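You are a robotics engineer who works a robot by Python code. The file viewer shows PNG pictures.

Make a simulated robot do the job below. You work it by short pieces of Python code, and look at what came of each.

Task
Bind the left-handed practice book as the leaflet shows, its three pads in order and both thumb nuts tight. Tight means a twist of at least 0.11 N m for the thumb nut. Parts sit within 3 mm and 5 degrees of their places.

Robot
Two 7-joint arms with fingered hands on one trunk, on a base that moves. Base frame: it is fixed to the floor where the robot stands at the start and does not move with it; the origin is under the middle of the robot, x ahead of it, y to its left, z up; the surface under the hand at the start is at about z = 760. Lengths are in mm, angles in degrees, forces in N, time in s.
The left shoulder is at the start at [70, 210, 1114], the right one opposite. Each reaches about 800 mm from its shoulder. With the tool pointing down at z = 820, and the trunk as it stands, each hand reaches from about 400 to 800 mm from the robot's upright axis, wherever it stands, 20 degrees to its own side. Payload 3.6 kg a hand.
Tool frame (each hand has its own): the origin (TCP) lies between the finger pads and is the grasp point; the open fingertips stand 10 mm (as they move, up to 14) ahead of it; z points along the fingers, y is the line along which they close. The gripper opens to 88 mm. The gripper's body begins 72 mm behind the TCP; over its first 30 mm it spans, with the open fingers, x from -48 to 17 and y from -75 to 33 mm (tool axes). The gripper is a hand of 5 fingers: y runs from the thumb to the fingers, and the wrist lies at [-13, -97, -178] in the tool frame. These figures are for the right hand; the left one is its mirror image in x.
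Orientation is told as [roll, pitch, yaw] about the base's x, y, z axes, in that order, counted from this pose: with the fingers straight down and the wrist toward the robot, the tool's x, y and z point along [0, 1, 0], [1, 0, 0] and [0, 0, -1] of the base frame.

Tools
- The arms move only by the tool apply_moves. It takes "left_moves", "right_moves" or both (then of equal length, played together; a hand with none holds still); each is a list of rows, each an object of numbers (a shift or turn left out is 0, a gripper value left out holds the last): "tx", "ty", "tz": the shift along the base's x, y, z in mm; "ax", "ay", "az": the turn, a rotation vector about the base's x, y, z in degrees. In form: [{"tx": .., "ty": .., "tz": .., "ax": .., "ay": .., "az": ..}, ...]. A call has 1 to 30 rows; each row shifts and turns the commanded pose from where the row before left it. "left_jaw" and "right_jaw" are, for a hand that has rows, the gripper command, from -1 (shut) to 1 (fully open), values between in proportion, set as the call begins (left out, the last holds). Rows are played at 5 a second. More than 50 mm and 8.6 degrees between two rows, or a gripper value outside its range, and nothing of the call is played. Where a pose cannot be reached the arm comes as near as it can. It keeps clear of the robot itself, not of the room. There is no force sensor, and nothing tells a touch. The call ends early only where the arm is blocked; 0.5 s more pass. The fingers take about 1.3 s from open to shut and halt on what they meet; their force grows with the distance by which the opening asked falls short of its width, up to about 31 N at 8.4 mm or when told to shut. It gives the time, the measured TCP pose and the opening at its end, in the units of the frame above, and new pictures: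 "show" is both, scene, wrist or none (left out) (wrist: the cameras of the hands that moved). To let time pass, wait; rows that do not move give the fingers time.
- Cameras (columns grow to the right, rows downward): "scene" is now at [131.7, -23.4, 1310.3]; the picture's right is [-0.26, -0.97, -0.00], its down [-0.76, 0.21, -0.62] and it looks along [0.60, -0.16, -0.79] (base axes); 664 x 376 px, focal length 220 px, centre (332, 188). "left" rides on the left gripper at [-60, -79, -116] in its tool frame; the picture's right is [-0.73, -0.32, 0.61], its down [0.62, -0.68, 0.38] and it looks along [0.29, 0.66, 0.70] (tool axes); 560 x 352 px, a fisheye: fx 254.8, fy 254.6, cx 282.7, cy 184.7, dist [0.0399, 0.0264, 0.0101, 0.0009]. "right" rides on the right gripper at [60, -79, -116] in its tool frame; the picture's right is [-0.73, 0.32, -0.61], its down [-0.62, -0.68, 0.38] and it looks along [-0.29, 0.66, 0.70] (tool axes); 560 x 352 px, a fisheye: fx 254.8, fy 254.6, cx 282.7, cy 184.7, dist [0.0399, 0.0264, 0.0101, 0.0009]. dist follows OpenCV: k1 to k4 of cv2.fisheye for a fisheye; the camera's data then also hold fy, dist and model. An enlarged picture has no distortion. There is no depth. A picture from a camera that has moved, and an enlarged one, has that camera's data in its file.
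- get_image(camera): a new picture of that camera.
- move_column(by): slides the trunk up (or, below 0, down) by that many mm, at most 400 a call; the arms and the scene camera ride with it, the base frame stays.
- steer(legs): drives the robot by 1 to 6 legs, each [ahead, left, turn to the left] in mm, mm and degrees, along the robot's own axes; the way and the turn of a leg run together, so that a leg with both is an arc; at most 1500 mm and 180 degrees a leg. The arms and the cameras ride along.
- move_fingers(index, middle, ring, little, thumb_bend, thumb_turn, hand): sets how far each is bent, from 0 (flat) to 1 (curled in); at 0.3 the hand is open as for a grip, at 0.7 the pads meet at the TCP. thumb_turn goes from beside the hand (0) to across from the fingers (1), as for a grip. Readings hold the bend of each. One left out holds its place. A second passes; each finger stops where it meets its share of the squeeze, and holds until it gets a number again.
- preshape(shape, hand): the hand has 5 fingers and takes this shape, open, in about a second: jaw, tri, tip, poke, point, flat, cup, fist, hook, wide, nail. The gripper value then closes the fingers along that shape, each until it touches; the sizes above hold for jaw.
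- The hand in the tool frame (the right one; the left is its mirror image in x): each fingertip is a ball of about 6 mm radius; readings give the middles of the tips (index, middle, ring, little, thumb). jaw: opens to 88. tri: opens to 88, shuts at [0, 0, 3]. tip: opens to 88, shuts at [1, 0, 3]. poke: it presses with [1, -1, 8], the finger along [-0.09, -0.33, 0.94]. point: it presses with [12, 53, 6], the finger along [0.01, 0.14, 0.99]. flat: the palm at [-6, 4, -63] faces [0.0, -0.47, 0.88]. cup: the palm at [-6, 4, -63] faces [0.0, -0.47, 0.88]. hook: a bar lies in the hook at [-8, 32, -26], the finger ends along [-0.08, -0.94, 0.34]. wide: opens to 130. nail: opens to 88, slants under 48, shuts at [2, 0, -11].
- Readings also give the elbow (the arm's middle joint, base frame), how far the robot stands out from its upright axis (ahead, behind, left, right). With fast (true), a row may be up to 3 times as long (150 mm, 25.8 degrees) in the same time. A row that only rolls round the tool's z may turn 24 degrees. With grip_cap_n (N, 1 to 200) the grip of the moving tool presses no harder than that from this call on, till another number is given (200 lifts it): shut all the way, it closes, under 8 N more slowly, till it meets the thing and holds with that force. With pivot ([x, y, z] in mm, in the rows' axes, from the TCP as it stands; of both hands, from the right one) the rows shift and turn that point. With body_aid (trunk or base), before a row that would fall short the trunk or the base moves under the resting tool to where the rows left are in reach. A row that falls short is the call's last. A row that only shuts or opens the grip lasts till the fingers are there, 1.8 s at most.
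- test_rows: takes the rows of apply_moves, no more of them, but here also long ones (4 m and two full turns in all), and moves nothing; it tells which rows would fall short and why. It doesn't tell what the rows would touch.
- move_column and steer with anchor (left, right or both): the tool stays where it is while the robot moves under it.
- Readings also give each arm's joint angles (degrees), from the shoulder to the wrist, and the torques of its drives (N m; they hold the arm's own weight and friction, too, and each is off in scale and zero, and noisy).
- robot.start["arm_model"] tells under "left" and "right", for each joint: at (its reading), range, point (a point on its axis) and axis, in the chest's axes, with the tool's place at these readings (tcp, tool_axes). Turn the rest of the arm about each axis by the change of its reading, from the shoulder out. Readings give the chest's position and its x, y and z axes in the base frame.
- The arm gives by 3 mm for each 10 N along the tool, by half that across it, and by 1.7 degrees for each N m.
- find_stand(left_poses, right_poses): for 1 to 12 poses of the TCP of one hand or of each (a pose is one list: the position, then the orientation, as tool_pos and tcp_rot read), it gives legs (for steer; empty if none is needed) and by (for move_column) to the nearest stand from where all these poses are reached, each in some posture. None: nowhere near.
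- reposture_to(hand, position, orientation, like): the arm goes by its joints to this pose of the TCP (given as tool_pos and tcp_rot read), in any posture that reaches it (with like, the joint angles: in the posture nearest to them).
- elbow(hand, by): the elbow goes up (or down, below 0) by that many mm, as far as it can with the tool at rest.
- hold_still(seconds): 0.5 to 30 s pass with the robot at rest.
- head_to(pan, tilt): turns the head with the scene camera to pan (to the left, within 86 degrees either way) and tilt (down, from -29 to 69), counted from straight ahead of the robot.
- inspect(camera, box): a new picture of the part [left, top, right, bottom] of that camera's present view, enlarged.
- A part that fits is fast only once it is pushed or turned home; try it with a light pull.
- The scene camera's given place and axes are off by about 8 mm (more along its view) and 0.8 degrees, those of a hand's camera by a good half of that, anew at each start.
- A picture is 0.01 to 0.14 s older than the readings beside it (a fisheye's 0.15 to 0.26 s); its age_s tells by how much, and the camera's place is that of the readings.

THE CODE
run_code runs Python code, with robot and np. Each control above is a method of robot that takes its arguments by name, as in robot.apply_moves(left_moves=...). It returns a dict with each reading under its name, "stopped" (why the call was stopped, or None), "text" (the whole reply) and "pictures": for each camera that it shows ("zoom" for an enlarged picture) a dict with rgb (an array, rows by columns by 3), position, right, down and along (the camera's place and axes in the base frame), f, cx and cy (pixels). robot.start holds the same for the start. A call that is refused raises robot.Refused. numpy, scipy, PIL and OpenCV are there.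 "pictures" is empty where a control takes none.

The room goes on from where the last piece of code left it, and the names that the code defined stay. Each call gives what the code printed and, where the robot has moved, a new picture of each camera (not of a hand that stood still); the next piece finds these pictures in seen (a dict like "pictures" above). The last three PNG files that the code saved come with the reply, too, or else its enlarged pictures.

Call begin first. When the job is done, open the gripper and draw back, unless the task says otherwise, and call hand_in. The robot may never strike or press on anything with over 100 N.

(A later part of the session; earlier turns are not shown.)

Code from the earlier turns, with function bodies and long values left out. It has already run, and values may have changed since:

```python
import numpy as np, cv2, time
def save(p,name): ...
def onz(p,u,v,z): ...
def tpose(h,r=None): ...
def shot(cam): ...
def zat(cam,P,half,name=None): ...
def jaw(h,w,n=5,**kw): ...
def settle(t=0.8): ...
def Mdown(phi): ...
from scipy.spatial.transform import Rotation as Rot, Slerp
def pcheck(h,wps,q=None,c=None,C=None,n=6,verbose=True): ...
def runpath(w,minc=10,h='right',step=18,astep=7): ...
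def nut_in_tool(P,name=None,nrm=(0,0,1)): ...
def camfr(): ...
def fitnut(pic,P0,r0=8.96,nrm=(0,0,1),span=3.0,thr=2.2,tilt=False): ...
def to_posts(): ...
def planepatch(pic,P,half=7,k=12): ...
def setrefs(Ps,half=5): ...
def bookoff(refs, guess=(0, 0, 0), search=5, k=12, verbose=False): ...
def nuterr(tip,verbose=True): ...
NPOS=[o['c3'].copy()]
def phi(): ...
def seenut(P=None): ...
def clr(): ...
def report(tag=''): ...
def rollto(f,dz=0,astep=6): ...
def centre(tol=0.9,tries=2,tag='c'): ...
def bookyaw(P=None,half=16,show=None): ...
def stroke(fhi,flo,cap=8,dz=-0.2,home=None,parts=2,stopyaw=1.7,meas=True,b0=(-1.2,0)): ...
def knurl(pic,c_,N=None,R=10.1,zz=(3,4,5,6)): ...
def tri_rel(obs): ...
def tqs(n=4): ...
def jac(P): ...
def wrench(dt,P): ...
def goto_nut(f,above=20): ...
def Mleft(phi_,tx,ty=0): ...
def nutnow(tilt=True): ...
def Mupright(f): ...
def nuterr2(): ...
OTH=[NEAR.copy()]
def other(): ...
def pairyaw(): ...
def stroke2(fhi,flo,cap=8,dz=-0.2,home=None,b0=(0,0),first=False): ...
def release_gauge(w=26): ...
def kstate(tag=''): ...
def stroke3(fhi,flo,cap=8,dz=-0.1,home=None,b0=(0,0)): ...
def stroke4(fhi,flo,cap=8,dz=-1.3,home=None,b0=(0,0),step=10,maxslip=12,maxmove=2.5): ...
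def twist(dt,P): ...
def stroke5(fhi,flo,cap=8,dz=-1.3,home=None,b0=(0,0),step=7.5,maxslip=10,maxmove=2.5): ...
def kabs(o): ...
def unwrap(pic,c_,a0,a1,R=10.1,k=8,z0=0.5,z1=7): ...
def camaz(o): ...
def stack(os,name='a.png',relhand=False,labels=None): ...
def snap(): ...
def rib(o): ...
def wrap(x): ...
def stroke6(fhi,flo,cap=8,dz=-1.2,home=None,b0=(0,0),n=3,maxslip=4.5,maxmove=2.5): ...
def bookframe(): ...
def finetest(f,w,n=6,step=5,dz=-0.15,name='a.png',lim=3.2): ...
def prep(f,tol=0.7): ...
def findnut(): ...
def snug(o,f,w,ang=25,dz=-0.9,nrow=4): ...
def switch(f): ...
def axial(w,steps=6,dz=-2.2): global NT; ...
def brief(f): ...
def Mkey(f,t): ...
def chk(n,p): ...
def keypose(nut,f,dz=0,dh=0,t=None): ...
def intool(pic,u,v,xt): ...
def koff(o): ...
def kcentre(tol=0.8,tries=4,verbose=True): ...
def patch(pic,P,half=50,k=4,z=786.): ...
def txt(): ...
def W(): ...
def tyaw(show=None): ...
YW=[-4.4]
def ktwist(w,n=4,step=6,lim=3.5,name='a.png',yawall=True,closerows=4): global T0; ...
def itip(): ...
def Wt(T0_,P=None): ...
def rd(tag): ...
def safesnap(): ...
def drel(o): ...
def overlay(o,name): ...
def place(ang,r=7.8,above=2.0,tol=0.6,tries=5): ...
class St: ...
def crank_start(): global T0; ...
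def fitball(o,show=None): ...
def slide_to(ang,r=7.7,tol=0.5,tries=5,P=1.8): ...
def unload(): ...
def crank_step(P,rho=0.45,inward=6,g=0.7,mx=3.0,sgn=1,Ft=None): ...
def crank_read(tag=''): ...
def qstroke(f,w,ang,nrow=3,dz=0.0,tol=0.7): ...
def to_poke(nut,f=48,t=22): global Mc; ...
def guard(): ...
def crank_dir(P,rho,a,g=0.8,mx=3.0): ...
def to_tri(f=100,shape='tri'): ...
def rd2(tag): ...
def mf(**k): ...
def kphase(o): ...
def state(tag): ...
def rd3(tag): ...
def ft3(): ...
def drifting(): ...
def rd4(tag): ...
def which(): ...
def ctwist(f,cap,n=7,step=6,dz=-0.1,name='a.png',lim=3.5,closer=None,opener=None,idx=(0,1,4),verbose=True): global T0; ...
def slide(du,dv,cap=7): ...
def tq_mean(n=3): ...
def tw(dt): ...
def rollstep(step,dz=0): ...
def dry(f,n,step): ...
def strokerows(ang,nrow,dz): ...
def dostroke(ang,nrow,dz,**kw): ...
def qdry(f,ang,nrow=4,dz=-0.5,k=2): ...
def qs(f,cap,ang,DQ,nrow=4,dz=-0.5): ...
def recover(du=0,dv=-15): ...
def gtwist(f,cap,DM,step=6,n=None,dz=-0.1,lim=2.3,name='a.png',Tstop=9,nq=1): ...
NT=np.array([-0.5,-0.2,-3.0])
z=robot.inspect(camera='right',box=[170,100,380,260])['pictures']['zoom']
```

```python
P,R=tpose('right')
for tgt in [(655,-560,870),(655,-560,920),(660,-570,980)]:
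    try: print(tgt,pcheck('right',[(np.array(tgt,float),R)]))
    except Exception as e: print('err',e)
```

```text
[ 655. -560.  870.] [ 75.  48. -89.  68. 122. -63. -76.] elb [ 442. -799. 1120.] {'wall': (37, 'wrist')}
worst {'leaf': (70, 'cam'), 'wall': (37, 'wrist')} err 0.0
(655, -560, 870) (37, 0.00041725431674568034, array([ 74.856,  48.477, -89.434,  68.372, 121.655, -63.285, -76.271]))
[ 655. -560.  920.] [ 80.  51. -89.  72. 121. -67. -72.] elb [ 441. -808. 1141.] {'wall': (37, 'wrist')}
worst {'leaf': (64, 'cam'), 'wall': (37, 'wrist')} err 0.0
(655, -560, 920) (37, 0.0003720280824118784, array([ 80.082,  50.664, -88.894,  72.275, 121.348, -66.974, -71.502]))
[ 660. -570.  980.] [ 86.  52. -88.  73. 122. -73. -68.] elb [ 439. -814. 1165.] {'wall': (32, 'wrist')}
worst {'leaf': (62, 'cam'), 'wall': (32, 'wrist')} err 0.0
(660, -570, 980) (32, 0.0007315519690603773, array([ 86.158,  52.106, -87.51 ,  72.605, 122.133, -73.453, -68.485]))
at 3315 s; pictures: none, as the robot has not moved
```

```python
runpath([([650,-560,880],Mdown(97)),([648,-565,935],Mdown(95))],10)
jaw('right',70,n=4,grip_cap_n=200)
settle(0.5)
pic=shot('right'); save(pic,'r.png')
print(tpose('right'))
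```

```text
right T [ 646.67  -563.738  937.8  ] z [ 0.01   0.006 -1.   ] y [-0.089  0.996  0.005] w 31.1 q [81.9, 55.6, -89.1, 81.0, 118.9, -62.8, -63.3] elb [ 425. -834. 1151.] chest [  50. -476. 1178.] (60, 'wall', 'wrist')
right width 70.9 [[7.4, 41.7, 3.9], [-8.3, 39.7, 2.9], [-20.3, -6.0, -46.2], [-30.9, -6.7, -51.9], [0.5, -41.6, 2.6]]
(array([ 646.724, -563.427,  937.6  ]), array([[-0.996, -0.089,  0.008],
       [-0.089,  0.996,  0.006],
       [-0.009,  0.005, -1.   ]]))
at 3320 s; pictures: scene, right, r.png
```

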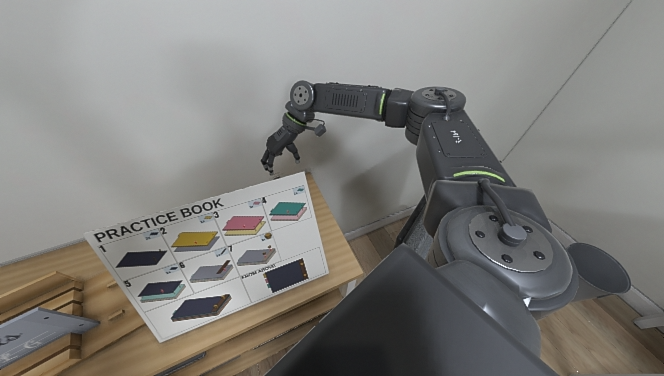

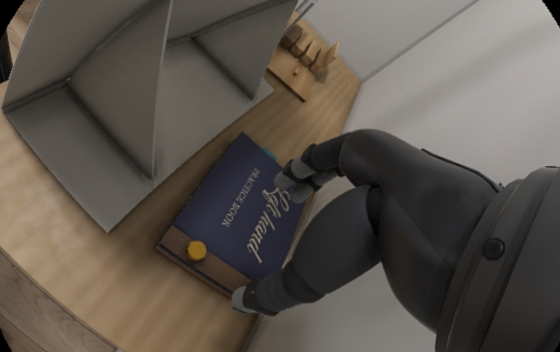

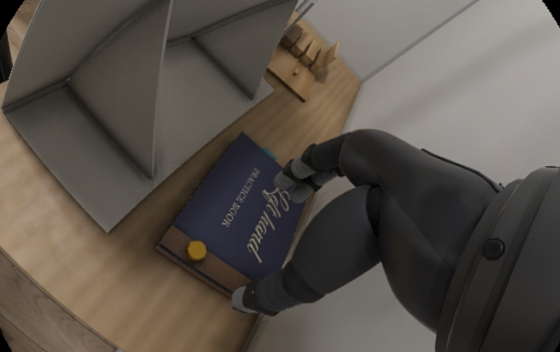

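```python
P,R=tpose('right')
cands=[]
for tgt,f,ty in [((665,-590,960),85,-15),((670,-600,970),80,-20),((660,-590,960),75,0),((680,-590,960),85,-10)]:
    M=Rot.from_rotvec([0,np.radians(ty),0]).as_matrix()@Mdown(f)
    print(tgt,f,ty,pcheck('right',[(np.array(tgt,float),M)],verbose=False)[:2])
```

```text
(665, -590, 960) 85 -15 (61, 0.0016700950625564864)
(670, -600, 970) 80 -20 (54, 0.0029687765651340227)
(660, -590, 960) 75 0 (56, 0.0014291785410258926)
(680, -590, 960) 85 -10 (44, 0.0008055636257504637)
at 3320 s; pictures: none, as the robot has not moved
```

```python
M=Rot.from_rotvec([0,np.radians(-22),0]).as_matrix()@Mdown(88)
runpath([([690,-590,965],M)],20)
settle(0.5)
pic=shot('right'); save(pic,'r.png')
```

```text
right T [ 691.287 -589.254  963.5  ] z [ 0.373 -0.006 -0.928] y [0.038 0.999 0.009] w 70.9 q [85.6, 63.9, -91.5, 91.7, 104.7, -44.5, -58.7] elb [ 404. -863. 1163.] chest [  52. -476. 1175.] (40, 'wall', 'fing')
at 3322 s; pictures: scene, right, r.png
```

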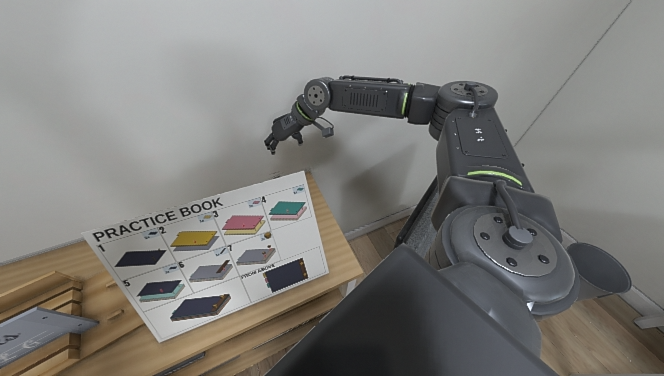

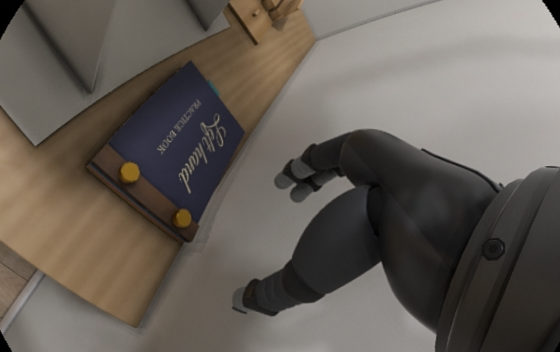

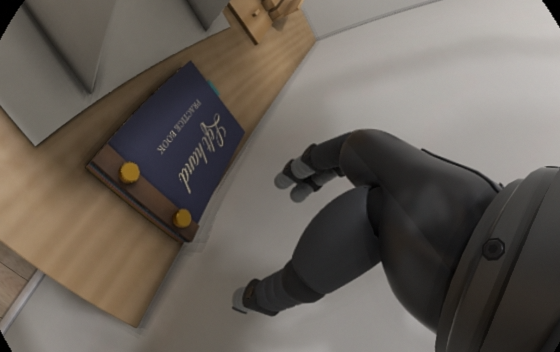

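```python
z=robot.inspect(camera='right',box=[70,50,270,250])['pictures']['zoom']; save(z,'a.png')
z=robot.inspect(camera='right',box=[78,140,208,255])['pictures']['zoom']; save(z,'b.png')
z=robot.inspect(camera='right',box=[170,52,260,142])['pictures']['zoom']; save(z,'c.png')
```

```text
at 3322 s; pictures: a.png, b.png, c.png
```

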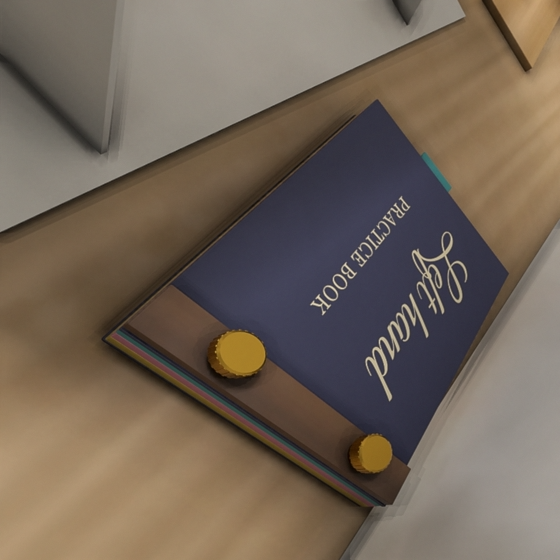

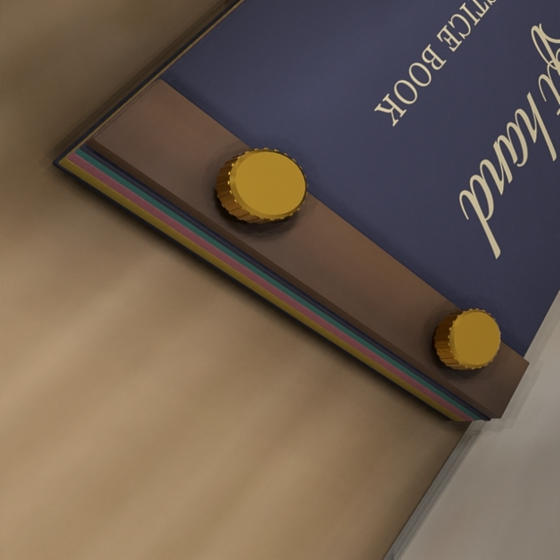

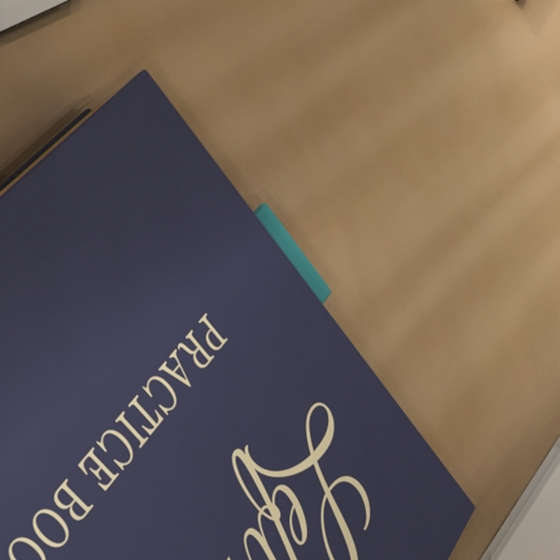

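```python
for nm,px,zz in [('near corner',(147,70),786),('far corner',(475,508),786),('tab a',(263,203),783),('tab b',(331,292),783)]:
    print(nm,onz(z,*px,zz).round(1))
z2=robot.inspect(camera='scene',box=[255,248,320,302])['pictures']['zoom']; save(z2,'a.png')
for tgt,f,ty,tx in [((665,-500,960),88,-15,0),((680,-450,980),88,-15,0),((680,-400,1000),88,-15,0),((680,-400,1040),80,-20,0)]:
    M=Rot.from_rotvec([0,np.radians(ty),0]).as_matrix()@Mdown(f)
    print(tgt,f,ty,pcheck('right',[(np.array(tgt,float),M)],verbose=False)[:2])
```

```text
near corner [ 525.  -450.4  786. ]
far corner [ 670.  -460.9  786. ]
tab a [ 566.5 -444.4  783. ]
tab b [ 595.6 -445.8  783. ]
(665, -500, 960) 88 -15 (23, 0.0011546923560468703)
(680, -450, 980) 88 -15 (39, 0.001576981562692803)
(680, -400, 1000) 88 -15 (41, 0.0022732671664483723)
(680, -400, 1040) 80 -20 (40, 0.0037635322676662706)
at 3322 s; pictures: a.png
```

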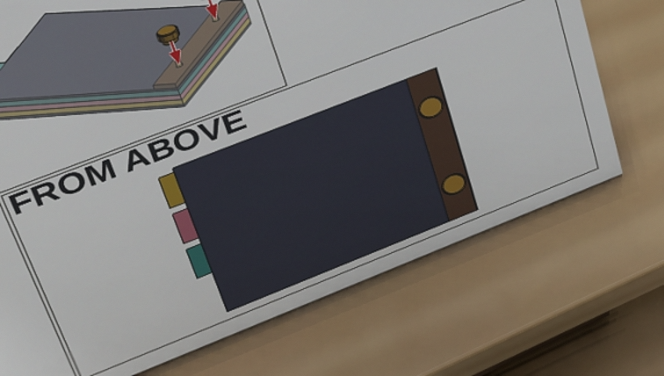

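```python
M=Rot.from_rotvec([0,np.radians(-18),0]).as_matrix()@Mdown(88)
w=[([688,-540,1010],M),([688,-400,1010],M)]
print(pcheck('right',w,verbose=True)[:2])
```

```text
[ 688. -540. 1010.] [ 91.  57. -91.  89. 105. -52. -51.] elb [ 427. -836. 1179.] {'wall': (41, 'fing')}
[ 688. -400. 1010.] [ 93.  36. -93.  81.  98. -48. -36.] elb [ 473. -736. 1187.] {'wall': (41, 'fing')}
worst {'leaf': (67, 'cam'), 'wall': (40, 'fing')} err 0.0
(40, 0.0012111502841263124)
at 3322 s; pictures: none, as the robot has not moved
```

```python
runpath(w,20)
settle(0.5)
pic=shot('right'); save(pic,'r.png')
zz=zat('right',np.array([660,-360,775.]),55)
try: save(zz,'a.png')
except Exception as e: print(e)
```

```text
right T [ 688.67  -396.073 1010.6  ] z [ 0.309  0.    -0.951] y [0.031 0.999 0.01 ] w 70.9 q [92.8, 36.0, -93.0, 81.2, 96.4, -48.0, -34.4] elb [ 472. -733. 1191.] chest [  52. -476. 1177.] (43, 'wall', 'fing')
at 3326 s; pictures: scene, right, r.png, a.png
```

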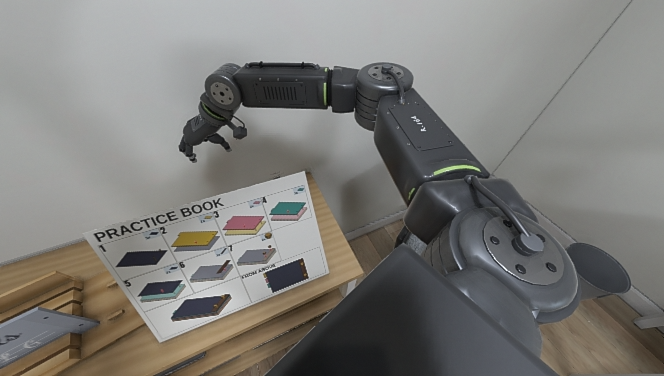

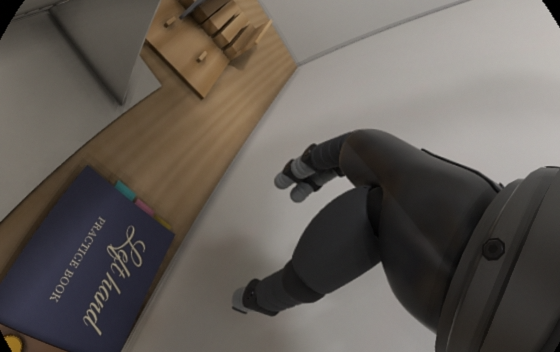

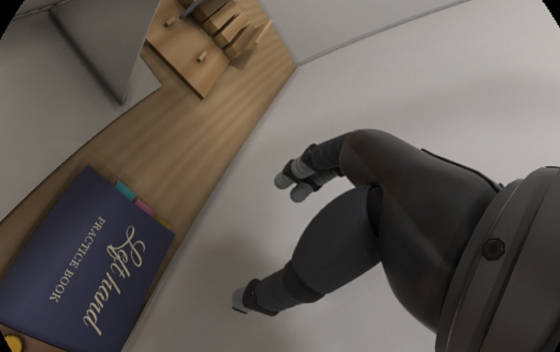

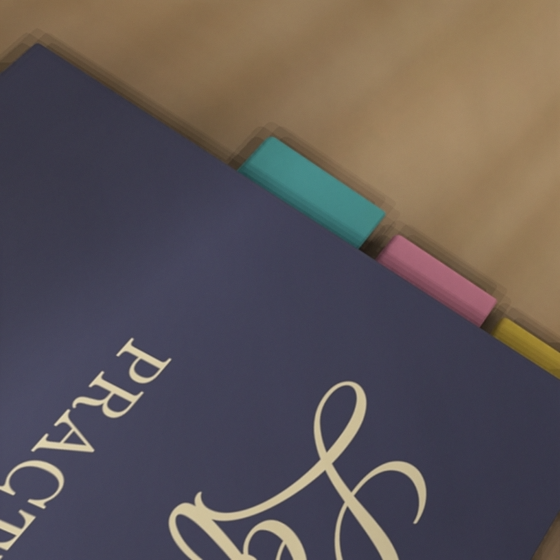

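Request:
hand_in()

```text
Handed in.
```

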